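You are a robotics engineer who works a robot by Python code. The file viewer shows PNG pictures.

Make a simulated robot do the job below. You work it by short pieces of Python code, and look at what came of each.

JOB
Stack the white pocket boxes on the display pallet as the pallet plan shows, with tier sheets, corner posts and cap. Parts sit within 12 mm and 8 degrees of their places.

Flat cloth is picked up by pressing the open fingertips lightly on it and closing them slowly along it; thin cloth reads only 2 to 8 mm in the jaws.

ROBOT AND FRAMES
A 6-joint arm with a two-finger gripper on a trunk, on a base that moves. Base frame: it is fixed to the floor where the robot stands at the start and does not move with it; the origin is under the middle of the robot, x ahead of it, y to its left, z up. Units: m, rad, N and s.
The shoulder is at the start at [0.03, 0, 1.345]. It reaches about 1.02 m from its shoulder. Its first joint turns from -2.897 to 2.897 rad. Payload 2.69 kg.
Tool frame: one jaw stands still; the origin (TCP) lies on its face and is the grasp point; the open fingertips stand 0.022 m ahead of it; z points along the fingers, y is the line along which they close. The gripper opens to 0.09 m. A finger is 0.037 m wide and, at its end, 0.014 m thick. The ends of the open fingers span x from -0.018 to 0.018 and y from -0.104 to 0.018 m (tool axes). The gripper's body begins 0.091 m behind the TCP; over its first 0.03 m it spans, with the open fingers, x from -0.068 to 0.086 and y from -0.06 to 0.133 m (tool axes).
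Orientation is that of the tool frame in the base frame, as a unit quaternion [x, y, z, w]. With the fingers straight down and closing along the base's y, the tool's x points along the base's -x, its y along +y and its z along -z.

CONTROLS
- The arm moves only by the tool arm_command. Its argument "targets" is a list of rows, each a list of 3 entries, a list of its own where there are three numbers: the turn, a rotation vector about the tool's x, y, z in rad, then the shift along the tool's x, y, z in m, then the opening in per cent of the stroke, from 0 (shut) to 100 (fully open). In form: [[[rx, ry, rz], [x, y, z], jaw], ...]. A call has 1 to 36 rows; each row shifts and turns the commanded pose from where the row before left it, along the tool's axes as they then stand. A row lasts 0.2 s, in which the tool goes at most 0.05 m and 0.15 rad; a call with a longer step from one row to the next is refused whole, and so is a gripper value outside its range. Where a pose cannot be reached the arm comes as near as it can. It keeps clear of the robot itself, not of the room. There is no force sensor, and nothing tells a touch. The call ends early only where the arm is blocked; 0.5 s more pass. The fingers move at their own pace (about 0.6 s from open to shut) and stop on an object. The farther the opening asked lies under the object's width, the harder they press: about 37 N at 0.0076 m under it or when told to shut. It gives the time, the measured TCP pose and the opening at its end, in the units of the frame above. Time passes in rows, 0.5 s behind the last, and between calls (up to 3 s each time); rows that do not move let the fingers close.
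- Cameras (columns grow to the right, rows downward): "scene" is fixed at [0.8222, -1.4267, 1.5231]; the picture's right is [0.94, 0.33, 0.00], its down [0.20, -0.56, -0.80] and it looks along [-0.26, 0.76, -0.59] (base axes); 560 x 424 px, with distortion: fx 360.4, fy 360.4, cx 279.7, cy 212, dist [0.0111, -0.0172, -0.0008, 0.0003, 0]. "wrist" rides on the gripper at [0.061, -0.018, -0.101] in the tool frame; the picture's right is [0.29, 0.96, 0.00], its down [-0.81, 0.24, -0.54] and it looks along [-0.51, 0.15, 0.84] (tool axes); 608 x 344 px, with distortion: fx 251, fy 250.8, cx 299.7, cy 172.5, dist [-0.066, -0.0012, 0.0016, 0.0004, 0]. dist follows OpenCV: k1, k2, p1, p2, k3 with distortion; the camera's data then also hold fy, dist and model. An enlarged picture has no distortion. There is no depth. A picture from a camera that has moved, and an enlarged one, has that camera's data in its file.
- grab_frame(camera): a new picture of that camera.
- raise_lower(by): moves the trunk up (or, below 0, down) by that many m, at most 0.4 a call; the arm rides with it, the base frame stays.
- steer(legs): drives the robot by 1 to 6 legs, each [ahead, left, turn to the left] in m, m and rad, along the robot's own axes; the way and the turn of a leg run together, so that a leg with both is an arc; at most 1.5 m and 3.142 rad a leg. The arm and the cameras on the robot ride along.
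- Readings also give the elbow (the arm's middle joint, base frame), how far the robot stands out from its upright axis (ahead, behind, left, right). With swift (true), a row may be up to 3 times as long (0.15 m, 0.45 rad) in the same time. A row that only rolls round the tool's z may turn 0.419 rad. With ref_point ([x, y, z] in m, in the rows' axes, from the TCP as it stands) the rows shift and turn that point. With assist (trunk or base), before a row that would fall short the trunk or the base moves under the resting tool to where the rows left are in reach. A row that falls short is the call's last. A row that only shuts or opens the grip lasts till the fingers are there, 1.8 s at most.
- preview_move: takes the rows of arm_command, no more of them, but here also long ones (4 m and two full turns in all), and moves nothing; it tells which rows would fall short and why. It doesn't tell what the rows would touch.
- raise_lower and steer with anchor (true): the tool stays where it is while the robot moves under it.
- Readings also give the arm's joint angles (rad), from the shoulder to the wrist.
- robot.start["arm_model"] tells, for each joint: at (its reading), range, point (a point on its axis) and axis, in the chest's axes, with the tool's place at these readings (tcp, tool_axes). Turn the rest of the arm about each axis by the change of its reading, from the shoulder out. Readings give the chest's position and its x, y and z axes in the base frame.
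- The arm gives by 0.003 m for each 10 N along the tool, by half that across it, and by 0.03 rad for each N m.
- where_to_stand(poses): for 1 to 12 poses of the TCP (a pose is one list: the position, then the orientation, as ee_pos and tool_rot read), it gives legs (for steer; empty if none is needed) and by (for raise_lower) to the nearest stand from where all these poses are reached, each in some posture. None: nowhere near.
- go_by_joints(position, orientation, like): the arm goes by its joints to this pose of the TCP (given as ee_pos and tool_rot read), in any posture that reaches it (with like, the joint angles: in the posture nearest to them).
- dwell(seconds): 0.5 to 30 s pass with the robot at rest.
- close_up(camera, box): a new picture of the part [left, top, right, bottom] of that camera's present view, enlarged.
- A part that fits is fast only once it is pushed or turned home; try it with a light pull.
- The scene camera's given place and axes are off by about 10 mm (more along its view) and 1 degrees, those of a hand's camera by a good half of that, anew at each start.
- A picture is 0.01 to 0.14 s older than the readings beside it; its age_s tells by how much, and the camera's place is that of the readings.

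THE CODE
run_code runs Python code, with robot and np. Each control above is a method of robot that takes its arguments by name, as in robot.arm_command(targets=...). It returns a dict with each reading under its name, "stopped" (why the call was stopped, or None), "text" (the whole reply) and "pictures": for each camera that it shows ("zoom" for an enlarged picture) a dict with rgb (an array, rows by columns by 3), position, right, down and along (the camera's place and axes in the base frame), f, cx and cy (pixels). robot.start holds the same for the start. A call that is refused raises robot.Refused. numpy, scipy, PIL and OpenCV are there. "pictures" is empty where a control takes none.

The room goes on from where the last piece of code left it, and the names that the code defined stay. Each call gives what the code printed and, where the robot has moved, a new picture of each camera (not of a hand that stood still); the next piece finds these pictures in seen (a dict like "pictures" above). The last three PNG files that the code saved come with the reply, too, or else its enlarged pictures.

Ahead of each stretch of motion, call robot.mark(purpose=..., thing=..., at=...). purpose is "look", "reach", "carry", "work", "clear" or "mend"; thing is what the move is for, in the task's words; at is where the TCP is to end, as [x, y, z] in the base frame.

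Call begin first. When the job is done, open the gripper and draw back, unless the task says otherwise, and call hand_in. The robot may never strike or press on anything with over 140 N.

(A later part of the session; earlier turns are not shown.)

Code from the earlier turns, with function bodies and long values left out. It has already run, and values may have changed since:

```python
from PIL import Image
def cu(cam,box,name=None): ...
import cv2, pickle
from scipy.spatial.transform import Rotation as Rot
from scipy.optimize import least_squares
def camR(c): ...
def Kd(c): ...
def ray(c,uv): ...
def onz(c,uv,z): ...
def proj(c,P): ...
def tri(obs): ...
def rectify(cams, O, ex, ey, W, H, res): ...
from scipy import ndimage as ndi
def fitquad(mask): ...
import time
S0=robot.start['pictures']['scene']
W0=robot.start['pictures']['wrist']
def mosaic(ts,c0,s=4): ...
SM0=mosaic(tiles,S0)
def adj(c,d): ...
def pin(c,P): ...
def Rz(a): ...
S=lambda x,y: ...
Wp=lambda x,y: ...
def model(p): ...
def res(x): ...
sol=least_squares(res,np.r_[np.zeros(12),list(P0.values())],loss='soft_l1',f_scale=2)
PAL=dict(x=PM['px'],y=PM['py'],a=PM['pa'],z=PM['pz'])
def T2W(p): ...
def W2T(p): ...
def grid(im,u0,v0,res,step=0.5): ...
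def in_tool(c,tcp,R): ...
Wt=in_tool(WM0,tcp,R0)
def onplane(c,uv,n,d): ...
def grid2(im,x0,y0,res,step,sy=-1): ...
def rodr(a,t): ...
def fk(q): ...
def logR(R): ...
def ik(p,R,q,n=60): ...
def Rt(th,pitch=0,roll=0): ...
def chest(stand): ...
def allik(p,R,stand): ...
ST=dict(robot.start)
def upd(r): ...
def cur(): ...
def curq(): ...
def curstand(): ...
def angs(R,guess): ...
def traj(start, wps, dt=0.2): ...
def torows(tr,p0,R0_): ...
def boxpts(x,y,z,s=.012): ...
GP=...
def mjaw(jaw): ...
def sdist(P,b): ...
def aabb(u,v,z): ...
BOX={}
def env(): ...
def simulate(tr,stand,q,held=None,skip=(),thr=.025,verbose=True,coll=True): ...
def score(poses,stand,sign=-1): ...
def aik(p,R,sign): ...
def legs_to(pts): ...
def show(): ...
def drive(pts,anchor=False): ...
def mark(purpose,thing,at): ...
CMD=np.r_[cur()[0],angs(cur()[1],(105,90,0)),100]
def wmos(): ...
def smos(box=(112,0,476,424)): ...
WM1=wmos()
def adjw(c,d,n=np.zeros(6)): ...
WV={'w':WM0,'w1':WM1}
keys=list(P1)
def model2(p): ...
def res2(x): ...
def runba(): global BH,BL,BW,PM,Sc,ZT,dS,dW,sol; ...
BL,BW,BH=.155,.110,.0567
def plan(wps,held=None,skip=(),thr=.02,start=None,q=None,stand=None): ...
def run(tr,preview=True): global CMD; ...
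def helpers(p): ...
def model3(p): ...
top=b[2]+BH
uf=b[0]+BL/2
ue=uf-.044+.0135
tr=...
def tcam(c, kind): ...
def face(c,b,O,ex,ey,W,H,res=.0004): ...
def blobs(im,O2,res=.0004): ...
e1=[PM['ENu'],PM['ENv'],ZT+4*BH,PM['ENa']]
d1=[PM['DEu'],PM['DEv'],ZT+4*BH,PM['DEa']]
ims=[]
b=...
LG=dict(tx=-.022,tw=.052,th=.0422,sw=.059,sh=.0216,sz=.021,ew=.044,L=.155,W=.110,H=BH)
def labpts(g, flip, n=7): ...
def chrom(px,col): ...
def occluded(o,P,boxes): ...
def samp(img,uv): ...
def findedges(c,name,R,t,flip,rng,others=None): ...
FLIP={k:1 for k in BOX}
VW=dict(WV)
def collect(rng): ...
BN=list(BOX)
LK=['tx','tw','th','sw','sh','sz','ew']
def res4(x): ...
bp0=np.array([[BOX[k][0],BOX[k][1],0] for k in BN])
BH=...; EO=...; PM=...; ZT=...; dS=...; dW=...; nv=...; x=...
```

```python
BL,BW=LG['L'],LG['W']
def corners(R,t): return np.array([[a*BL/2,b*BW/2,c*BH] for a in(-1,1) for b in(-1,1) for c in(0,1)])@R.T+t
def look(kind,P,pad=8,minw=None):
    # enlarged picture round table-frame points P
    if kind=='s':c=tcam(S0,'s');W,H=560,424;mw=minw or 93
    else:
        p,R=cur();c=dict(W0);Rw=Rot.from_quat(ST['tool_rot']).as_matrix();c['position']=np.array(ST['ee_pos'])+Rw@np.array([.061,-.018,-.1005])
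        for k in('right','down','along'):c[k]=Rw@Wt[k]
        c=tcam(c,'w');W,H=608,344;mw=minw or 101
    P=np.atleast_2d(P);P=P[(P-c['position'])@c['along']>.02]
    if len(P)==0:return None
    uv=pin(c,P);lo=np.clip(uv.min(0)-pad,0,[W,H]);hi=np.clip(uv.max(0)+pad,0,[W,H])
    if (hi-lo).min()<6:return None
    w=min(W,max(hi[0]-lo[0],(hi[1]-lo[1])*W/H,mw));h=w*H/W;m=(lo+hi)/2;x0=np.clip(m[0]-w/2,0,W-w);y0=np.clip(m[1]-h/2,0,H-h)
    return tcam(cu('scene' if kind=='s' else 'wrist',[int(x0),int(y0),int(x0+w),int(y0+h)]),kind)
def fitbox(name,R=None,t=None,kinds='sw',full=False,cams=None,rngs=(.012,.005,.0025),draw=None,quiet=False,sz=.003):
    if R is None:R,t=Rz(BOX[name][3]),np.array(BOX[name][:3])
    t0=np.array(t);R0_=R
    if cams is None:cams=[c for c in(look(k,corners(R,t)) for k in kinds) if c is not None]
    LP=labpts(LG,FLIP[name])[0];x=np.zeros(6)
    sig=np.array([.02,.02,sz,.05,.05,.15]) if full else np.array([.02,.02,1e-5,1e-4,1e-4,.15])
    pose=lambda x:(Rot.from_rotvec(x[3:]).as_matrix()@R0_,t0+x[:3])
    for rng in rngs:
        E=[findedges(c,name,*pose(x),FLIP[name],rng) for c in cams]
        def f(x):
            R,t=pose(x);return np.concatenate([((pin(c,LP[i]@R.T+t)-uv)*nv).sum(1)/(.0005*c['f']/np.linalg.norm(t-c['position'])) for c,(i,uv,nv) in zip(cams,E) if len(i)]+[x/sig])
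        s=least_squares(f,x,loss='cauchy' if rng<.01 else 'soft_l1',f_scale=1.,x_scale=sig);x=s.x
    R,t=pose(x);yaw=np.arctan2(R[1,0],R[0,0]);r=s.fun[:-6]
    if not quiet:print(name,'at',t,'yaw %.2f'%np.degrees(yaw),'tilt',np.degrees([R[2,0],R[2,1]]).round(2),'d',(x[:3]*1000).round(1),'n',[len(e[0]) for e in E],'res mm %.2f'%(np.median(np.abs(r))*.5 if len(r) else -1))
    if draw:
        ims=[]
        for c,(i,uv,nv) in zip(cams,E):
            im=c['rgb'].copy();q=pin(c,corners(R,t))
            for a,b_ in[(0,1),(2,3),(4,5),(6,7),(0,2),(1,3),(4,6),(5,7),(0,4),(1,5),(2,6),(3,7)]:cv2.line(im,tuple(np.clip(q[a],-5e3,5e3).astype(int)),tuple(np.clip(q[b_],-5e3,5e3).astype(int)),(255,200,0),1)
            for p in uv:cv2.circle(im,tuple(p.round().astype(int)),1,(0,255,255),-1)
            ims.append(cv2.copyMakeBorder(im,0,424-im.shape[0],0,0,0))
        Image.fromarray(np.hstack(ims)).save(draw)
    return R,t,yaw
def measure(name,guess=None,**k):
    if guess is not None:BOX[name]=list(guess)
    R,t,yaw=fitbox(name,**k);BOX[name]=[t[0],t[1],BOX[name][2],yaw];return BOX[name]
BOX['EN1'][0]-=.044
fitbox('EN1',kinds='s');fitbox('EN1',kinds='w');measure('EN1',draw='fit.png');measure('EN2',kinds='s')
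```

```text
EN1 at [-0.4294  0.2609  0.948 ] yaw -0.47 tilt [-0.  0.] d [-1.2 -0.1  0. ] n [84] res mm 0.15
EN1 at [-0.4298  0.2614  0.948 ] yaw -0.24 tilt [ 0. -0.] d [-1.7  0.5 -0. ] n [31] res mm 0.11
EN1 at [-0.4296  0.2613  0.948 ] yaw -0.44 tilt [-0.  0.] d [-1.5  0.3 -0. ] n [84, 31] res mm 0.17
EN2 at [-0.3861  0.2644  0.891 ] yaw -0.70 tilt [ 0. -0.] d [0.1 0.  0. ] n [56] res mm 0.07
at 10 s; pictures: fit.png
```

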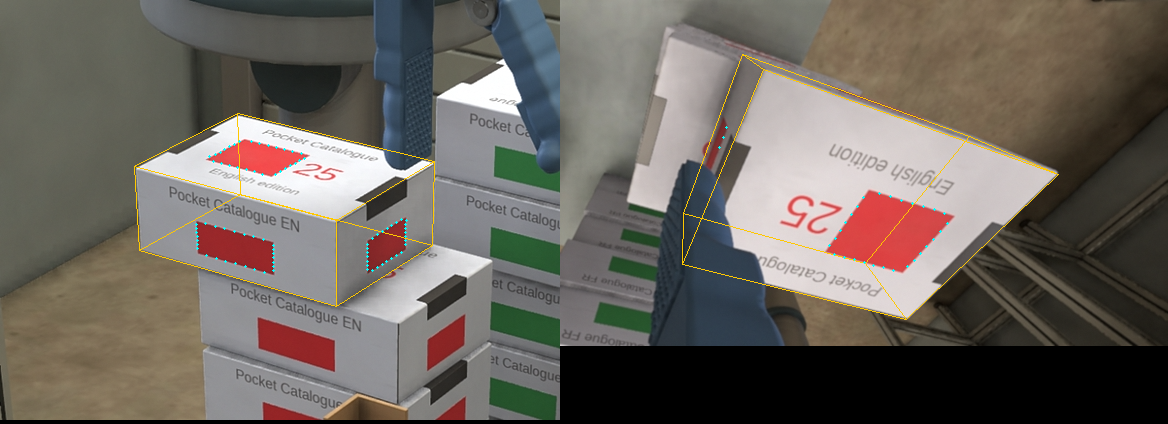

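```python
def wristpath(P,Wj,q,stand):
    c,Rc=chest(stand);out=[];q=np.array(q);g=CMD[3:6].copy()
    for p,w in zip(P,Wj):
        q[3:]=w;pl=Rc.T@(p[:3]-c)
        for _ in range(20):
            p1,R1,PP,A=fk(q);q[:3]+=np.linalg.solve(np.cross(A[:3],p1-PP[:3]).T,pl-p1)
        R=Rc@fk(q)[1];z=R[:,2];th=np.degrees(np.arctan2(-z[1],-z[0]));th=g[0]+(th-g[0]+180)%360-180;pi=np.degrees(np.arcsin(-z[2]))
        M=Rt(th,pi).T@R;g=np.array([th,pi,np.degrees(np.arctan2(M[1,0],M[0,0]))]);out.append(np.r_[p[:3],g,p[6]])
    return np.array(out)
b=BOX['EN1'];un=b[0]-BL/2;pre=np.array([un-.04,b[1],b[2]-.007,180,0,0,100])
st=curstand();c,Rc=chest(st);qp=aik(Rc.T@(pre[:3]-c),Rc.T@Rt(180),-1);print(np.degrees(qp))
p0=cur()[0];q0=curq();n=24;s=np.arange(1,n+1)/n;s=s*s*(3-2*s)*.6+.4*s
from scipy.interpolate import PchipInterpolator as PC
P=PC([0,.3,.6,.8,1],np.array([np.r_[p0,0,0,0,100],[-.40,.26,1.085,0,0,0,100],[-.54,.26,1.06,0,0,0,100],[-.565,.26,.99,0,0,0,100],pre]))(s)
Wj=np.c_[PC([0,.3,.42,1],[q0[3],0,-.1,qp[3]])(s),PC([0,.35,.9,1],[q0[4],-.1,qp[4]+.05,qp[4]])(s),PC([0,.45,1],[q0[5],-1.65,qp[5]])(s)]
tr=wristpath(P,Wj,q0,st);tr[-1]=pre
Q=simulate(tr,st,q0,thr=.03)[0];rows=torows(tr,*cur());print(max(np.linalg.norm(r[0]) for r in rows),max(np.linalg.norm(r[1]) for r in rows))
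print(np.c_[tr[:,:6],np.degrees(Q[:,3:])].round(2))
print(robot.preview_move(targets=rows)['text'])
```

```text
[102.1725  91.8897  73.6612 -96.4239 -91.5515 -75.5269]
24 rows err 0.0000 q_end [102.  92.  74. -96. -92. -76.] margins [61. 26. 19. 68. 23. 31.] min|j6| 3 maxstep 0.18
   near: fixed-EN1 19mm@23
0.14483952233818395 0.03077827794083012
[[  -0.33    0.26    1.05  131.29   87.8   -45.43    0.29   42.48 -140.79]
 [  -0.34    0.26    1.06  128.21   85.51  -44.67    0.28   38.81 -137.21]
 [  -0.34    0.26    1.06  126.8    82.77  -41.49    0.27   34.39 -132.98]
 [  -0.35    0.26    1.07  125.76   79.64  -37.27    0.25   29.27 -128.21]
 [  -0.36    0.26    1.08  124.8    76.18  -32.46    0.22   23.53 -123.07]
 [  -0.37    0.26    1.08  123.8    72.47  -27.34    0.18   17.24 -117.72]
 [  -0.38    0.26    1.08  122.71   68.59  -22.15    0.12   10.47 -112.36]
 [  -0.4     0.26    1.08  121.53   64.61  -17.1     0.03    3.3  -107.17]
 [  -0.42    0.26    1.08  120.16   60.68  -13.13   -0.92   -4.23 -102.38]
 [  -0.44    0.26    1.08  119.06   56.79  -10.65   -3.9   -12.35  -98.17]
 [  -0.47    0.26    1.08  118.68   52.5    -8.11   -7.53  -21.53  -94.76]
 [  -0.5     0.26    1.07  119.29   47.84   -5.19  -11.98  -31.39  -91.89]
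 [  -0.53    0.26    1.07  121.16   42.77   -1.44  -17.35  -41.49  -89.1 ]
 [  -0.54    0.26    1.06  124.41   37.18    2.85  -23.57  -51.4   -86.46]
 [  -0.55    0.26    1.04  128.44   31.47    7.56  -30.55  -60.68  -84.05]
 [  -0.56    0.26    1.02  132.69   25.51   12.16  -38.14  -68.97  -81.9 ]
 [  -0.56    0.26    1.    137.13   19.11   15.77  -46.18  -75.99  -80.08]
 [  -0.56    0.26    0.99  142.03   12.61   17.64  -54.48  -81.56  -78.58]
 [  -0.56    0.26    0.98  147.65    6.78   17.5   -62.81  -85.6   -77.42]
 [  -0.56    0.26    0.97  154.07    2.42   15.44  -70.95  -88.18  -76.58]
 [  -0.56    0.26    0.96  161.07   -0.16   11.92  -78.64  -89.65  -76.03]
 [  -0.56    0.26    0.95  168.12   -1.26    7.67  -85.62  -90.66  -75.71]
 [  -0.55    0.26    0.94  174.61   -1.03    3.49  -91.63  -91.27  -75.56]
 [  -0.55    0.26    0.94  180.      0.      0.    -96.48  -91.58  -75.51]]
every row is in reach
at 10 s; pictures: scene, wrist
```

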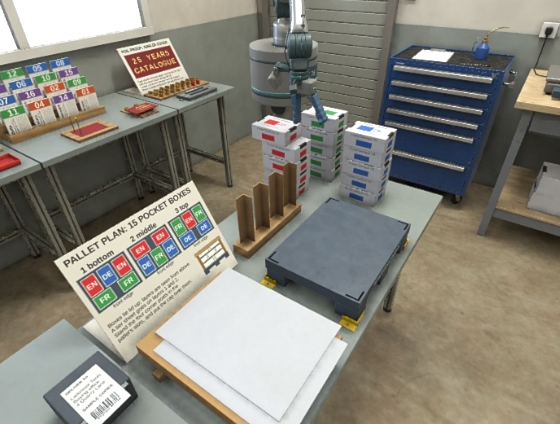

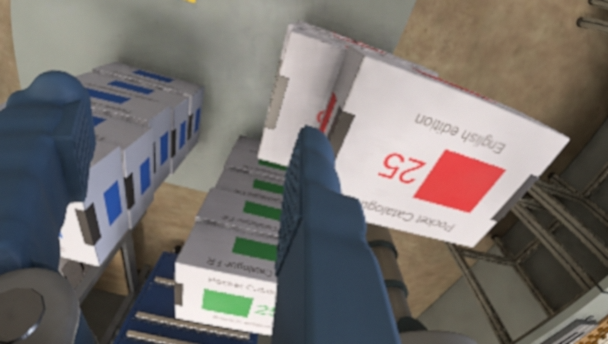

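```python
mark('reach','top EN pocket box',pre);r=run(tr)
fitbox('EN1',kinds='w',full=True,draw='fit.png');fitbox('EN1',kinds='s')
z=cu('scene',[200,85,320,175])
```

```text
t 15.9 tcp [-0.5478  0.2599  0.9415] ang [180.2    0.15  -0.19] w 0.0901 q [102.  91.  74. -97. -92. -76.] stand [-0.755  0.789  5.578  1.344]
  err mm [-0.2 -1.3  0.5] deg [-0.19  0.15  0.2 ]
EN1 at [-0.4306  0.2606  0.9473] yaw -0.94 tilt [ 0.24 -0.3 ] d [-1.  -0.7 -0.7] n [28] res mm 0.02
EN1 at [-0.4297  0.2613  0.948 ] yaw -0.52 tilt [-0.  0.] d [-0.1  0.   0. ] n [84] res mm 0.14
at 16 s; pictures: scene, wrist, fit.png
```

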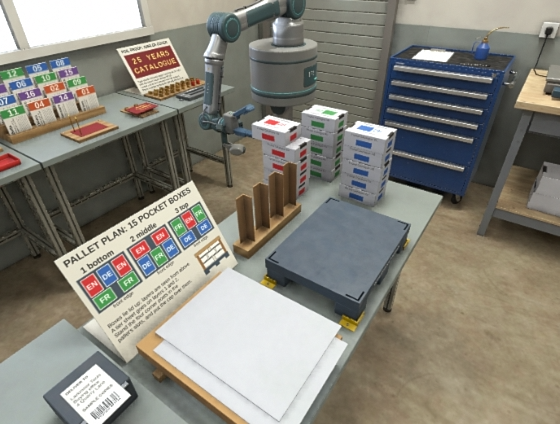

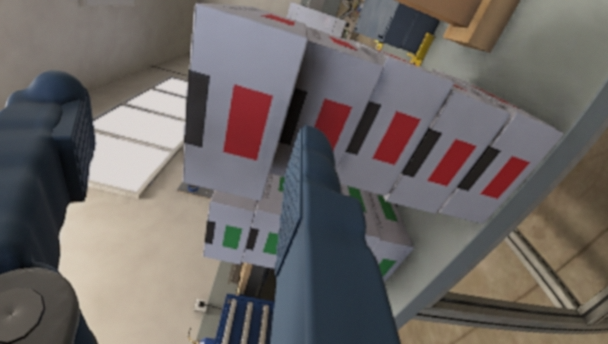

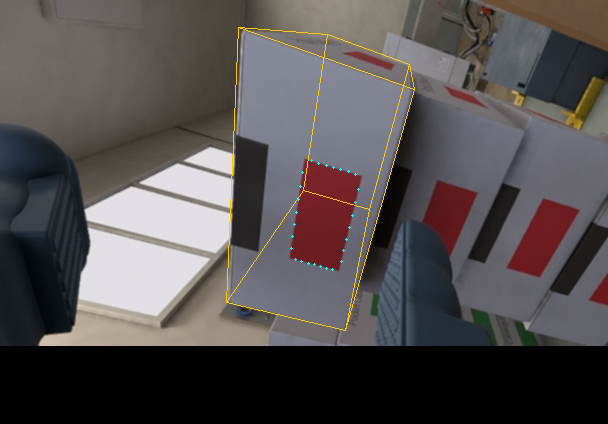

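```python
g=np.array([un+.010,b[1],b[2],180,0,0,100])
def mod(x,**k):
    x=np.array(x,float)
    for n,v in k.items():
        if n[0]=='d':x['u v z th pi ro jaw'.split().index(n[1:])]+=v
        else:x['u v z th pi ro jaw'.split().index(n)]=v
    return x
tr=plan([(mod(g,dz=-.005,jaw=88),.4,.15),(mod(g,jaw=80),1,.1,.3),(mod(g,jaw=45),1,.05,.6),(mod(g,jaw=45),1,.1,.7)],skip=['EN1'])
mark('reach','top EN pocket box',g);r=run(tr)
fitbox('EN1',kinds='sw',full=True)
tr=plan([(mod(g,dz=.02,jaw=45),.3,.2)],skip=['EN1'])
mark('carry','EN pocket box to layer 1, back left',[.14,-.128,.803]);r=run(tr)
Rb,tb,_=fitbox('EN1',Rz(b[3]),np.array(b[:3])+[0,0,.02],kinds='sw',full=True,draw='fit.png')
```

```text
13 rows err 0.0000 q_end [ 97.  91.  76. -91. -90. -76.] margins [63. 26. 71. 68. 24. 96.] min|j6| 90 maxstep 0.03
   near: fixed-EN2 11mm@3
t 19.3 tcp [-0.4975  0.2621  0.9494] ang [179.98   0.18   0.03] w 0.0587 q [ 96.  90.  77. -91. -90. -77.] stand [-0.755  0.789  5.578  1.344]
  err mm [0.1 0.8 1.4] deg [ 0.03  0.18 -0.02]
EN1 at [-0.4313  0.2629  0.9476] yaw -0.23 tilt [-0.69  0.42] d [-1.6  1.7 -0.4] n [83, 28] res mm 0.19
3 rows err 0.0000 q_end [ 97.  88.  79. -91. -90. -76.] margins [67. 28. 68. 73. 25. 96.] min|j6| 90 maxstep 0.03
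   near: fixed-EN2 11mm@0
t 20.8 tcp [-0.4985  0.2618  0.9659] ang [180.09   0.06   0.05] w 0.0587 q [ 96.  87.  79. -91. -90. -77.] stand [-0.755  0.787  5.578  1.343]
  err mm [-0.8  0.5 -2.1] deg [0.05 0.06 0.09]
EN1 at [-0.4299  0.2613  0.9653] yaw 0.08 tilt [-0.25  0.06] d [-0.2  0.1 -2.7] n [83, 28] res mm 0.15
at 21 s; pictures: scene, wrist, fit.png
```

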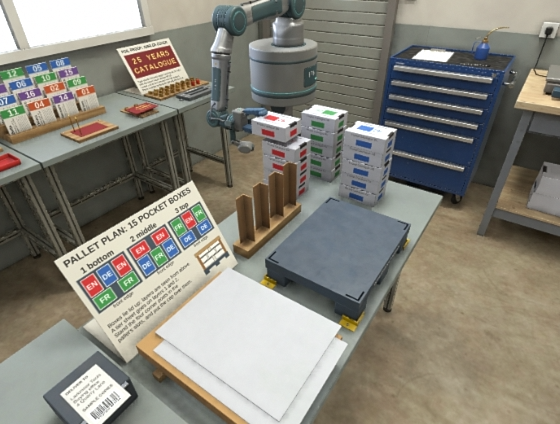

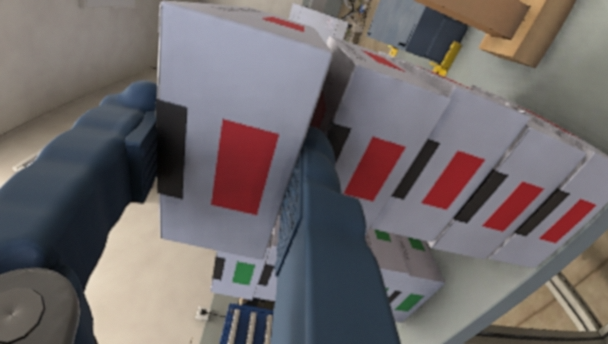

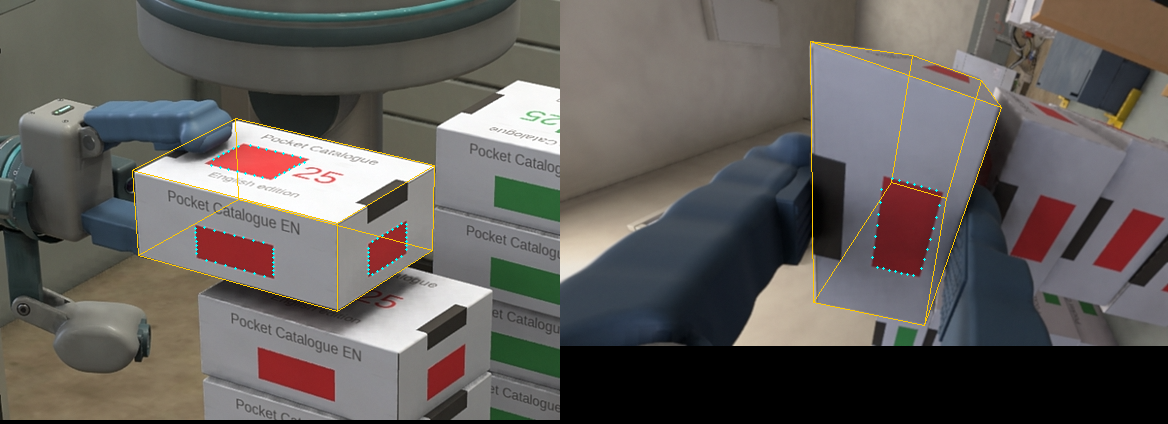

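```python
p,R=cur();HB=(R.T@Rb,R.T@(tb-p));print(HB[1],np.degrees(logR(HB[0]@ (Rt(180).T).T)))
ZP=PAL['z']
def placeposes(v,z,uend): return [[.178,v,z,0,0,0],[.24,v,z,0,0,0],[.22,v,z+.05,0,45,0],[uend+.016,v,z+.05,0,45,0]]
def pickposes(u,v,z,th,half):
    d=Rz(np.radians(th))[:,0]*[1,1,0];c=np.array([u,v,z])
    return [np.r_[c-d*(half+.028)+[0,0,BH],th,68,0],np.r_[c-d*(half-.03)+[0,0,BH],th,68,0],np.r_[c+d*(half+.085),th,0,0],np.r_[c+d*(half+.034),th,0,0]]
def search(poses,us,vs,zs,n=6,h=-120,sign=-1):
    o=[]
    for zc in zs:
        for u in us:
            for v in vs:
                d=np.hypot(max(-.468-u,0,u-.19),max(v-.571,0))
                if d<.29:continue
                s,Q=score(poses,(u,v,h,zc),sign)
                if s>0:o.append((round(s),round(u,2),round(v,2),zc))
    return sorted(o,reverse=True)[:n]
us=np.arange(.5,.95,.05);vs=np.arange(-.1,.9,.05)
for zc in(1.345,1.25,1.17):
    print(zc,'EN1 place',search(placeposes(-.128,ZP,.02),us,vs,[zc]))
    print(zc,'+DE1 pick',search(placeposes(-.128,ZP,.02)+placeposes(0,ZP,.02)+pickposes(-.103,.4,.948,0,.078),us,vs,[zc]))
    print(zc,'DE1 pick',search(pickposes(-.103,.4,.948,0,.078),us,vs,[zc]))
```

```text
[0.0005 0.0005 0.0686] [-0.1862  0.0077  0.0073]
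1.345 EN1 place [(9, np.float64(0.8), np.float64(0.1), 1.345), (9, np.float64(0.8), np.float64(0.05), 1.345), (9, np.float64(0.8), np.float64(0.0), 1.345), (9, np.float64(0.8), np.float64(-0.05), 1.345), (9, np.float64(0.8), np.float64(-0.1), 1.345), (9, np.float64(0.75), np.float64(0.15), 1.345)]
1.345 +DE1 pick [(2, np.float64(0.5), np.float64(0.25), 1.345), (2, np.float64(0.5), np.float64(0.2), 1.345)]
1.345 DE1 pick [(6, np.float64(0.5), np.float64(0.75), 1.345), (6, np.float64(0.5), np.float64(0.7), 1.345), (6, np.float64(0.5), np.float64(0.15), 1.345), (6, np.float64(0.5), np.float64(0.1), 1.345), (5, np.float64(0.5), np.float64(0.8), 1.345), (5, np.float64(0.5), np.float64(0.65), 1.345)]
1.25 EN1 place [(23, np.float64(0.6), np.float64(0.3), 1.25), (23, np.float64(0.55), np.float64(0.3), 1.25), (23, np.float64(0.5), np.float64(0.35), 1.25), (23, np.float64(0.5), np.float64(0.3), 1.25), (22, np.float64(0.65), np.float64(0.3), 1.25), (22, np.float64(0.65), np.float64(0.25), 1.25)]
1.25 +DE1 pick [(1, np.float64(0.5), np.float64(0.2), 1.25)]
1.25 DE1 pick [(2, np.float64(0.5), np.float64(0.8), 1.25), (2, np.float64(0.5), np.float64(0.75), 1.25), (2, np.float64(0.5), np.float64(0.7), 1.25), (2, np.float64(0.5), np.float64(0.15), 1.25), (2, np.float64(0.5), np.float64(0.1), 1.25), (2, np.float64(0.5), np.float64(0.05), 1.25)]
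1.17 EN1 place [(26, np.float64(0.6), np.float64(0.4), 1.17), (26, np.float64(0.55), np.float64(0.45), 1.17), (26, np.float64(0.55), np.float64(0.4), 1.17), (25, np.float64(0.55), np.float64(0.35), 1.17), (25, np.float64(0.5), np.float64(0.45), 1.17), (25, np.float64(0.5), np.float64(0.4), 1.17)]
1.17 +DE1 pick []
1.17 DE1 pick []
at 21 s; pictures: none, as the robot has not moved
```

```python
def heldpts(): return boxpts((-BL/2,BL/2),(-BW/2,BW/2),(0,BH),.02)@HB[0].T+HB[1]
def arc(to,n=None,frm=None):
    u,v,h=(frm or curstand())[:3];t=np.radians(to[2]-h);d=Rz(t/2).T@np.array([to[0]-u,to[1]-v,0])/np.sinc(t/2/np.pi)
    n=n or int(np.ceil(np.linalg.norm(d)/1.48));out=[]
    for k in range(1,n+1):
        f=k/n;e=Rz(t*f/2)@d*f*np.sinc(t*f/2/np.pi);out.append((u+e[0],v+e[1],h+np.degrees(t)*f))
    return out
def simdrive(pts,x=None,held=None,skip=(),thr=.03,stand=None,q=None):
    st=stand or curstand();q=curq() if q is None else q;S_=[];f=st
    for p in pts:S_+=arc(p,10,f);f=p
    worst={};E={k:v for k,v in env().items() if k not in skip};pl,Rl,P,_=fk(q);jaw=CMD[6] if x is None else x[6];tb=leg=wall=9
    for i,s in enumerate(S_):
        c,Rc=chest((*s,st[3]));R=Rc@Rl;p=Rc@pl+c;PP=P@Rc.T+c
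        parts={k:(v@R.T+p,0) for k,v in GP.items()};parts['moving']=(mjaw(jaw)@R.T+p,0);parts['wrist']=(PP[4:5],.075);parts['fore']=(np.linspace(PP[2],PP[4],10),.06)
        if held is not None:parts['held']=(held@R.T+p,0)
        for k,(pts_,r) in parts.items():
            for n,b in E.items():
                d=sdist(pts_,b).min()-r
                if d<thr and d<worst.get((k,n),(9,))[0]:worst[(k,n)]=(round(d,3),i)
        tb=min(tb,np.hypot(max(-.468-s[0],0,s[0]-.191),max(s[1]-.571,0)));leg=min(leg,np.hypot(max(-.468-s[0],0,s[0]-.11),max(s[1]-.55,0)));wall=min(wall,1.42-s[1])
    print('drive: top %.2f frame %.2f bench %.2f'%(tb,leg,wall),worst,'end tcp',p);return (*pts[-1],st[3])
tr=plan([(mod(CMD,u=-.50,z=1.165),1,.2)],held=heldpts(),skip=['EN1'])
q1=simulate(tr,curstand(),curq(),verbose=False,coll=False)[0][-1]
pts=arc((.56,.38,-128));print(pts);simdrive(pts,held=heldpts(),skip=['EN1'],q=q1)
```

```text
6 rows err 0.0000 q_end [ 97.  61. 100. -91. -90. -71.] margins [67. 33. 47. 73. 25. 95.] min|j6| 90 maxstep 0.11
[(np.float64(0.03677138525389956), np.float64(1.016890054883014), np.float64(-61.21111686357932)), (np.float64(0.5600000000000004), np.float64(0.37999999999999995), np.float64(-128.0))]
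drive: top 0.29 frame 0.36 bench 0.37 {} end tcp [0.0035 0.5578 1.165 ]
at 21 s; pictures: none, as the robot has not moved
```

```python
del BOX['EN1']
r=run(tr);r=drive(pts)
```

```text
t 23.2 tcp [-0.5015  0.261   1.1655] ang [179.98  -0.31  -0.13] w 0.0587 q [ 97.  61. 100. -91. -91. -72.] stand [-0.755  0.787  5.578  1.343]
  err mm [-1.5 -0.3  0.5] deg [-0.13 -0.31 -0.02]
t 32.1 tcp [-0.0018  0.5634  1.1654] ang [46.43 -0.25  0.05] w 0.0587 q [ 97.  61. 100. -91. -91. -71.] stand [   0.556    0.383 -128.322    1.345]
at 32 s; pictures: scene, wrist
```

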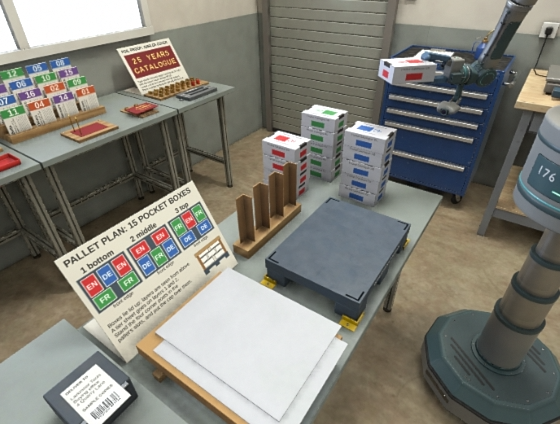

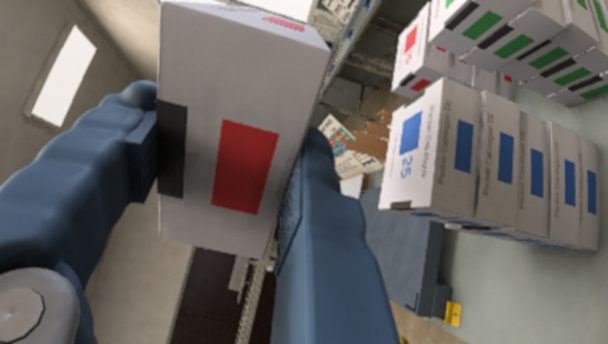

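```python
def heldpose():
    p,R=cur();return R@HB[0],R@HB[1]+p
fitbox('EN1',*heldpose(),kinds='s',full=True);fitbox('EN1',*heldpose(),kinds='w',full=True);fitbox('DE1',kinds='w',full=True);fitbox('FR1',kinds='w',full=True)
ims=[]
for su,sv in[(-1,-1),(1,-1),(-1,1),(1,1)]:
    c=look('s',[[su*.13,sv*.18,ZP]],minw=60);u0=su*.13-.04;v0=sv*.18+.04
    ims.append(grid2(rectify([c],np.array([u0,v0,ZP]),np.array([1.,0,0]),np.array([0,-1.,0]),.08,.08,.00016),u0,v0,.00016,.01))
Image.fromarray(np.vstack([np.hstack(ims[2:]),np.hstack(ims[:2])])).save('slots.png')
```

```text
EN1 at [-0.0467  0.5137  1.1667] yaw -134.14 tilt [0.64 0.14] d [ 2.8 -0.4  1.5] n [82] res mm 0.07
EN1 at [-0.0473  0.5163  1.1652] yaw -134.30 tilt [ 0.33 -0.39] d [2.1 2.2 0. ] n [28] res mm 0.02
DE1 at [-0.1038  0.3974  0.9462] yaw -0.47 tilt [-0.32  0.35] d [-0.7 -1.9 -1.9] n [56] res mm 0.08
FR1 at [-0.3353  0.4723  0.9488] yaw -0.16 tilt [-0.78  0.21] d [0.3 0.3 0.7] n [42] res mm 0.11
at 32 s; pictures: slots.png
```

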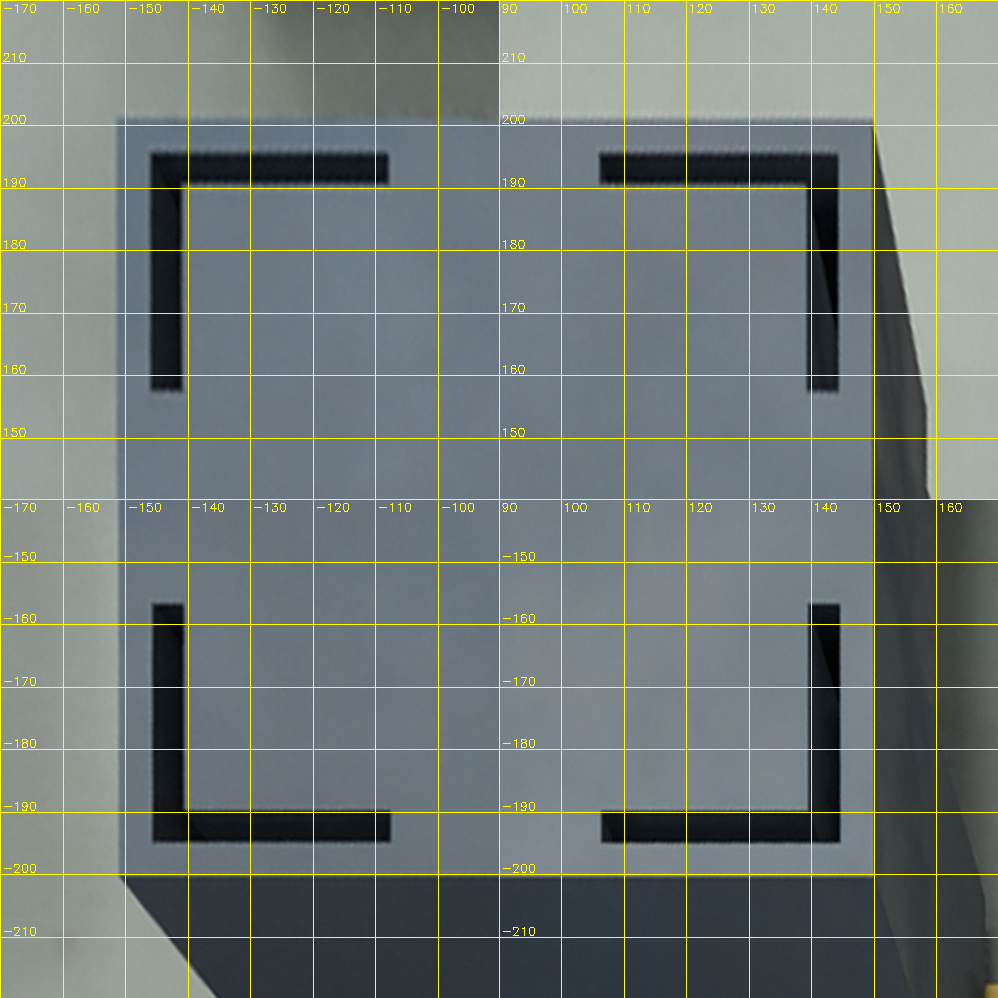

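```python
def tcp_for(u,v,z,yaw,HB_=None):
    # tool pose that puts the held box at this pose
    Rb_,tb_=HB_ or HB;R=Rz(yaw)@Rb_.T;return np.array([u,v,z])-R@tb_,R
pz,Rg=tcp_for(.187-BL/2,-.125,ZP,np.pi);a=angs(Rg,(0,0,0));print(pz,a)
put=np.r_[pz,0,0,0,45]
tr=plan([([.03,.2,1.165,20,0,0,45],1,.8),(mod(put,dz=.03+.145),1,.3)],held=heldpts())
q1=simulate(tr,curstand(),curq(),verbose=False,coll=False)[0][-1]
st=list(curstand());st[3]-=.145
_=plan([(put,.3,.2),(mod(put,dz=-.004,jaw=80),1,.1),(mod(put,du=.055,dz=-.004,jaw=80),.6,.3),(mod(put,u=.225,dz=.05,pi=45,jaw=80),.6,.3),(mod(put,u=.036,dz=.05,pi=45,jaw=80),.4,.3)],start=mod(put,dz=.03),q=q1,stand=st)
```

```text
[ 0.1776 -0.1255  0.8031] [ 0.0077 -0.1862 -0.0073]
18 rows err 0.0000 q_end [-24.  85.  87.  76. -88. -98.] margins [69. 33.  8. 75.  7. 74.] min|j6| 88 maxstep 0.25
23 rows err 0.0000 q_end [  -4.   65.   88.   87.  -35. -130.] margins [134.  28.  42.  76.  27.  42.] min|j6| 35 maxstep 0.15
   near: fixed-pallet 6mm@1
at 32 s; pictures: none, as the robot has not moved
```

```python
tr=plan([([-.09,.17,1.165,22,0,0,45],1,1.2),(mod(put,dz=.03+.145),1,.3)],held=heldpts())
r=run(tr)
r=upd(robot.raise_lower(by=-.145));CMD[2]-=.145;show()
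Rb,tb,_=fitbox('EN1',*heldpose(),kinds='s',full=True);fitbox('EN1',*heldpose(),kinds='w',full=True)
Rb,tb,_=fitbox('EN1',*heldpose(),kinds='sw',full=True,draw='fit.png')
```

```text
20 rows err 0.0000 q_end [-24.  85.  87.  76. -88. -98.] margins [69. 33. 23. 75. 19. 74.] min|j6| 88 maxstep 0.18
t 37.4 tcp [ 0.1781 -0.1265  0.976 ] ang [-0. -0. -0.] w 0.0587 q [-23.  84.  88.  76. -88. -98.] stand [   0.558    0.374 -128.322    1.344]
  err mm [ 0.5 -1.  -2.1] deg [ 0.55  0.19 -0.32]
t 39.7 tcp [ 0.1781 -0.126   0.8314] ang [-0. -0. -0.] w 0.0587 q [-23.  85.  88.  75. -88. -97.] stand [   0.559    0.375 -128.322    1.201]
EN1 at [ 0.1108 -0.1206  0.8293] yaw -179.66 tilt [1.13 0.03] d [ 1.2  4.9 -1.8] n [56] res mm 0.09
EN1 at [ 0.1108 -0.1243  0.832 ] yaw 179.97 tilt [-0.2  -0.48] d [1.2 1.2 1. ] n [17] res mm 0.03
EN1 at [ 0.1126 -0.1223  0.8321] yaw 179.68 tilt [ 0.1 -0.8] d [3.  3.2 1. ] n [56, 17] res mm 0.26
at 40 s; pictures: scene, wrist, fit.png
```

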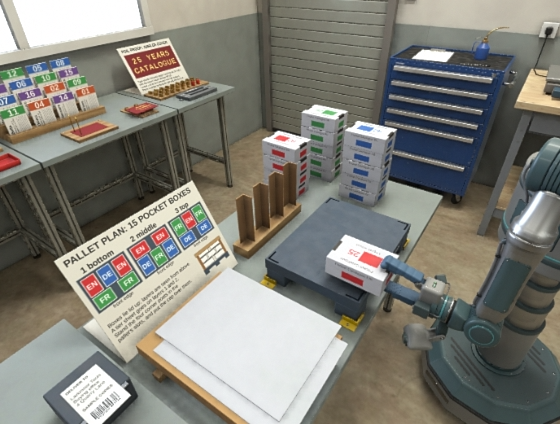

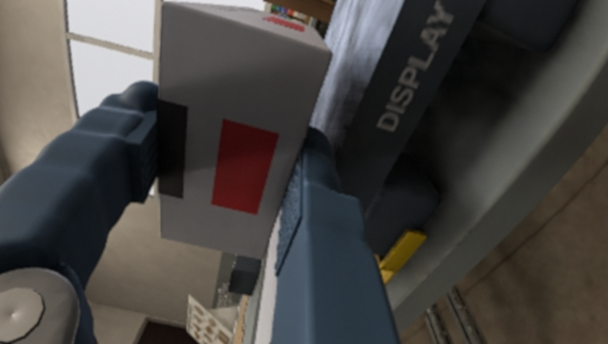

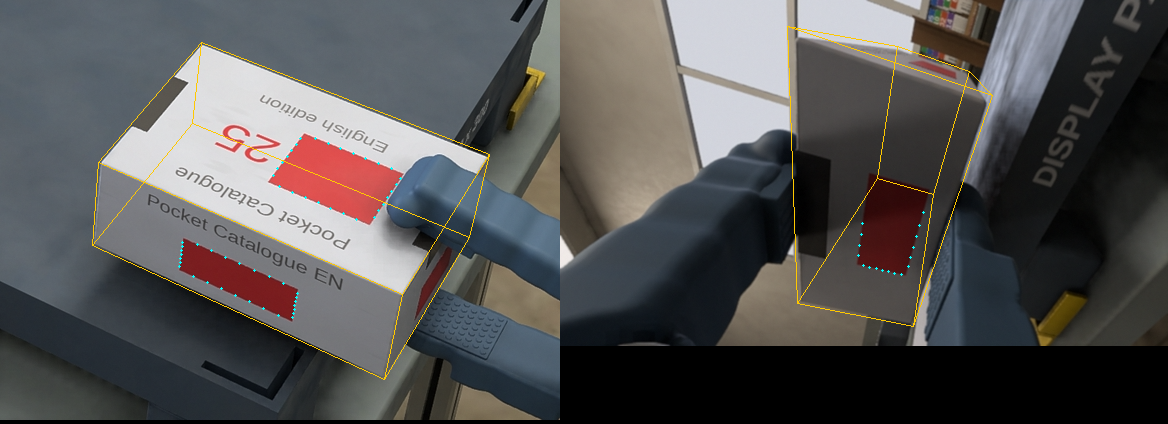

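```python
def angs(R,guess):
    z=R[:,2];g=guess
    if abs(z[2])>.985:
        M=R@Rz(np.radians(g[2])).T;th=np.degrees(np.arctan2(-M[0,0],M[1,0]));M2=Rz(np.radians(th)).T@M;pi=np.degrees(np.arctan2(-M2[2,2],-M2[0,2]));ro=g[2]
    else:
        th=np.degrees(np.arctan2(-z[1],-z[0]));pi=np.degrees(np.arcsin(-z[2]));M=Rt(th,pi).T@R;ro=np.degrees(np.arctan2(M[1,0],M[0,0]))
    return np.array([g[0]+(th-g[0]+180)%360-180,pi,g[2]+(ro-g[2]+180)%360-180])
HOBS=[]
def rawlook(kind,P):
    c=look(kind,P);return c
def store(name,gid):
    R,t=heldpose();rec=dict(name=name,gid=gid,p=np.array(ST['ee_pos']),R=Rot.from_quat(ST['tool_rot']).as_matrix(),HB=HB,obs=[])
    for k in 'sw':
        c=look(k,corners(R,t))
        if c is None:continue
        R1,t1,_=fitbox(name,R,t,cams=[c],full=True,quiet=True);i,uv,nv=findedges(c,name,R1,t1,FLIP[name],.002)
        rec['obs'].append((k,LASTRAW,i,uv,nv))
    HOBS.append(rec)
_cu=cu
def cu(cam,box,name=None):
    global LASTRAW
    z=_cu(cam,box,name);LASTRAW={k:v for k,v in z.items() if k!='rgb'};return z
store('EN1',1)
put=mod(put,v=-.127,z=ZP+.0005)
tr=plan([(put,.25,.15),(put,1,.05,.3),(mod(put,jaw=85),1,.05,.6),(mod(put,dz=-.004,jaw=90),1,.1,.3),(mod(put,du=.05,dz=-.004,jaw=90),.6,.3),(mod(put,u=.222,z=ZP+.048,pi=45,jaw=90),.6,.3)])
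mark('carry','EN pocket box onto the pallet deck',put);r=run(tr)
measure('EN1',[.111,-.125,ZP,np.pi],kinds='s');fitbox('EN1',kinds='w',full=True);fitbox('EN1',kinds='sw',full=True,draw='fit.png')
```

```text
18 rows err 0.0000 q_end [ -21.   60.  106.   87.  -42. -111.] margins [135.  28.  41.  77.  27.  61.] min|j6| 42 maxstep 0.15
   near: fixed-pallet 6mm@3
t 44.8 tcp [ 0.2224 -0.1272  0.8517] ang [ 0.11 44.9   0.23] w 0.0805 q [ -21.   59.  106.   88.  -43. -111.] stand [   0.56     0.377 -128.322    1.204]
  err mm [ 0.4 -0.2  0.8] deg [-0.16  0.1  -0.06]
EN1 at [ 0.1114 -0.1228  0.8029] yaw 179.57 tilt [0. 0.] d [ 0.4  2.2 -0. ] n [56] res mm 0.21
EN1 at [ 0.1088 -0.1273  0.8054] yaw -179.73 tilt [-0.06 -0.3 ] d [-2.6 -4.5  2.5] n [56] res mm 0.16
EN1 at [ 0.1121 -0.1248  0.8069] yaw 179.83 tilt [-0.28 -1.36] d [ 0.7 -2.   4. ] n [56, 56] res mm 0.46
at 45 s; pictures: scene, wrist, fit.png
```

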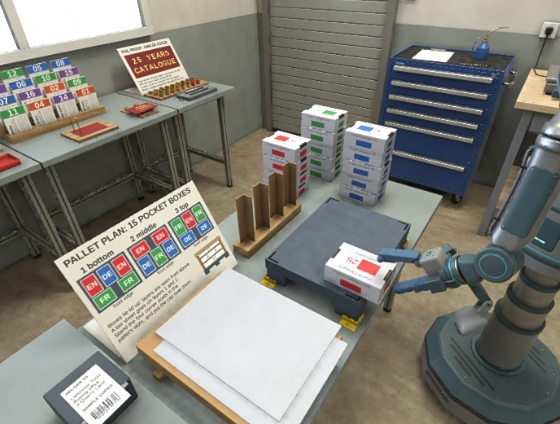

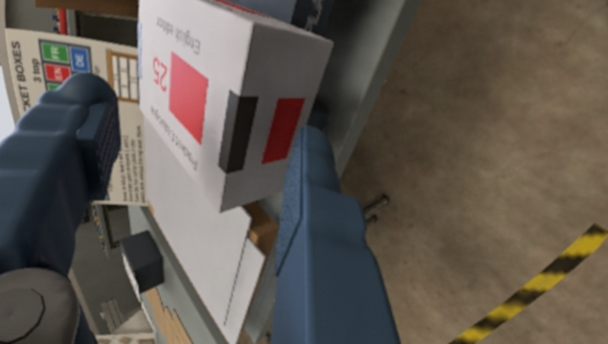

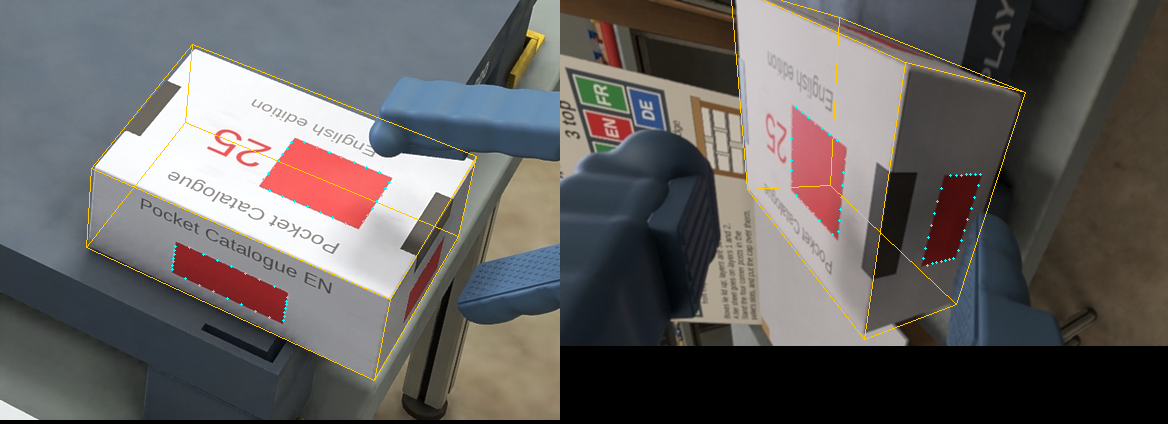

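```python
SOBS=[]
def store_static(name,zkey):
    b=BOX[name];R,t=Rz(b[3]),np.array(b[:3]);rec=dict(name=name,b=list(b),zkey=zkey,obs=[])
    for k in 'sw':
        c=look(k,corners(R,t))
        if c is None:continue
        R1,t1,_=fitbox(name,R,t,cams=[c],full=True,quiet=True);i,uv,nv=findedges(c,name,R1,t1,FLIP[name],.002)
        rec['obs'].append((k,LASTRAW,i,uv,nv))
    SOBS.append(rec)
store_static('EN1',0)
ps_=mod(CMD,u=.125)
tr=plan([(ps_,.3,.2)],skip=['EN1'])
mark('work','EN pocket box: push it to layer 1, back left',mod(CMD,u=.037));r=run(tr)
measure('EN1',[.125-.0156-.078+.002,-.125,.805,np.pi],kinds='s',draw='fit.png');fitbox('EN1',kinds='w',full=True);store_static('EN1',0)
```

```text
9 rows err 0.0000 q_end [ -11.   62.   98.   84.  -39. -118.] margins [144.  56.  42.  77.  73.  54.] min|j6| 39 maxstep 0.03
t 46.9 tcp [ 0.1245 -0.1262  0.8509] ang [ 0.04 45.08  0.24] w 0.0805 q [ -11.   62.   98.   84.  -39. -118.] stand [   0.559    0.377 -128.322    1.204]
  err mm [-0.5  0.8  0. ] deg [-0.17 -0.08 -0.13]
EN1 at [ 0.0339 -0.125   0.805 ] yaw 179.90 tilt [0. 0.] d [ 0.5 -0.  -0. ] n [74] res mm 0.22
EN1 at [ 0.0308 -0.1276  0.8045] yaw -179.21 tilt [-0.09 -0.01] d [-3.1 -2.6 -0.5] n [38] res mm 0.11
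at 47 s; pictures: scene, wrist, fit.png
```

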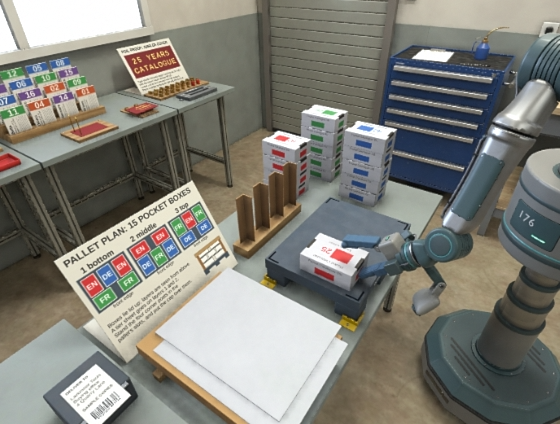

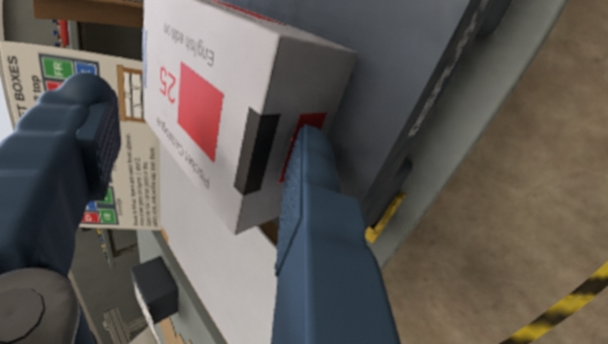

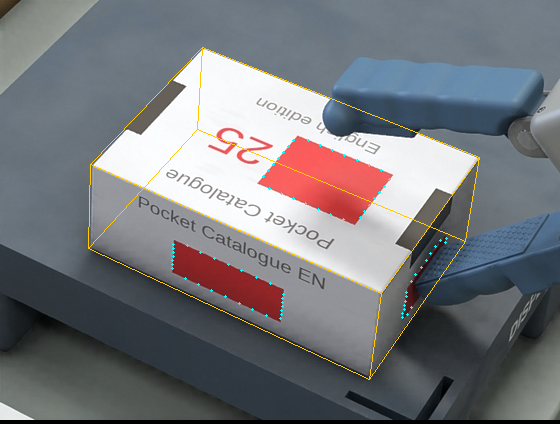

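```python
SLOT=[((-.145,.195),(-145.9,195.6)),((.145,.195),(144.2,195.5)),((-.145,-.195),(-145.6,-194.8)),((.145,-.195),(144.6,-194.8)),((-.14,.19),(-140.7,190.6)),((.14,.19),(139.3,190.6)),((-.14,-.19),(-140.6,-189.6)),((.14,-.19),(139.5,-189.7))]
SLOTUV=[(a,pin(tcam(SM0,'s'),[m[0]/1e3,m[1]/1e3,ZP])[0]) for a,m in SLOT]
XB=x.copy();NB=len(XB)
def res5(x):
    nv=len(WV);n0=12+6*nv+len(keys);p=dict(zip(keys,x[12+6*nv:n0]));r=[res4(x[:NB])];Rp=Rz(p['pa']);tp=np.array([p['px'],p['py'],0]);cs=adj(SM0,x[:6])
    g=dict(zip(LK,x[n0+45:NB]),L=p['L'],W=p['W'],H=p['H']);LP={f:labpts(g,f)[0] for f in(1,-1)}
    r.append((pin(cs,np.array([[*a,p['pz']] for a,_ in SLOTUV])@Rp.T+tp)-np.array([u for _,u in SLOTUV])).ravel()/.3)
    k=NB
    for rec in SOBS:
        b=x[k:k+3];n=x[k+3:k+9];k+=9;r.append(n/[.0007,.0007,.0007,.002,.002,.002])
        for kind,c,i,uv,nv_ in rec['obs']:
            Pw=(LP[FLIP[rec['name']]][i]@Rz(b[2]).T+[b[0],b[1],p['pz']])@Rp.T+tp;cc=adj(c,x[:6]) if kind=='s' else adjw(c,x[6:12],n)
            r.append(((pin(cc,Pw)-uv)*nv_).sum(1)/1.5)
    return np.concatenate(r)
def setcal(x):
    global PM,dS,dW,ZT,BH,ZP,BL,BW
    nv=len(WV);n0=12+6*nv+len(keys);old=dict(PAL);PM=dict(zip(keys,x[12+6*nv:n0]));dS=x[:6];dW=x[6:12];PAL.update(x=PM['px'],y=PM['py'],a=PM['pa'],z=PM['pz']);ZT=PM['zt'];BH=PM['H'];ZP=PM['pz']
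    LG.update(dict(zip(LK,x[n0+45:NB]),L=PM['L'],W=PM['W'],H=PM['H']));BL,BW=LG['L'],LG['W']
    print(dS,dW,{k:round(v,4) for k,v in PAL.items()},ZT,{k:round(v,4) for k,v in LG.items()})
    return x[n0:n0+45].reshape(15,3)
x5=np.r_[XB,np.concatenate([np.r_[r_['b'][0],r_['b'][1],r_['b'][3],np.zeros(6)] for r_ in SOBS])]
s5=least_squares(res5,x5,loss='soft_l1',f_scale=1,max_nfev=12,x_scale=.001);x5=s5.x
bp=setcal(x5);print(x5[NB:].reshape(-1,9),x5[12:30].reshape(3,6))
for j,k in enumerate(BN):
    if k!='EN1':BOX[k]=[bp[j,0],bp[j,1],ZT+(5-int(k[2]))*BH,bp[j,2]]
BOX['EN1'][2]=ZP
measure('EN1',kinds='s');fitbox('EN1',kinds='w',full=True);fitbox('EN1',kinds='s',full=True);fitbox('DE1',kinds='s');show()
```

```text
[-0.0011  0.0044  0.0099  0.0104  0.0199  0.01  ] [ 0.0056 -0.001  -0.0009 -0.0065 -0.0088 -0.0072] {'x': np.float64(0.7016), 'y': np.float64(-0.5471), 'a': np.float64(-0.2599), 'z': np.float64(0.8047)} 0.7208556317906087 {'tx': np.float64(-0.0219), 'tw': np.float64(0.0519), 'th': np.float64(0.0419), 'sw': np.float64(0.0597), 'sh': np.float64(0.0218), 'sz': np.float64(0.0212), 'ew': np.float64(0.0441), 'L': np.float64(0.1561), 'W': np.float64(0.1105), 'H': np.float64(0.0571)}
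[[ 0.1117 -0.1233  3.1381  0.0001  0.0002 -0.0009 -0.0005 -0.0009 -0.0014]
 [ 0.0334 -0.1236  3.1437  0.0001  0.0002 -0.0001 -0.0003 -0.0003 -0.0011]] [[-0.0008 -0.0002  0.0001  0.0004 -0.0008 -0.0005]
 [ 0.0008 -0.0005  0.0012 -0.0011  0.0005  0.0005]
 [-0.0002  0.0001 -0.0003  0.001  -0.0014  0.0021]]
EN1 at [ 0.0335 -0.1235  0.8047] yaw -179.99 tilt [0. 0.] d [-0.4  1.6 -0. ] n [74] res mm 0.14
EN1 at [ 0.0341 -0.1242  0.8049] yaw -179.28 tilt [-0.13  0.04] d [ 0.6 -0.8  0.2] n [38] res mm 0.12
EN1 at [ 0.0328 -0.1228  0.8037] yaw -179.72 tilt [0.21 0.28] d [-0.7  0.6 -1. ] n [74] res mm 0.11
DE1 at [-0.1025  0.3993  0.9492] yaw 0.09 tilt [-0.  0.] d [ 0.1 -0.3  0. ] n [84] res mm 0.21
t 46.9 tcp [ 0.1264 -0.1239  0.8509] ang [ 0.19 45.08  0.24] w 0.0805 q [ -11.   62.   98.   84.  -39. -118.] stand [   0.56     0.38  -128.176    1.204]
at 47 s; pictures: 173_zoom.png, 174_zoom.png, 175_zoom.png
```

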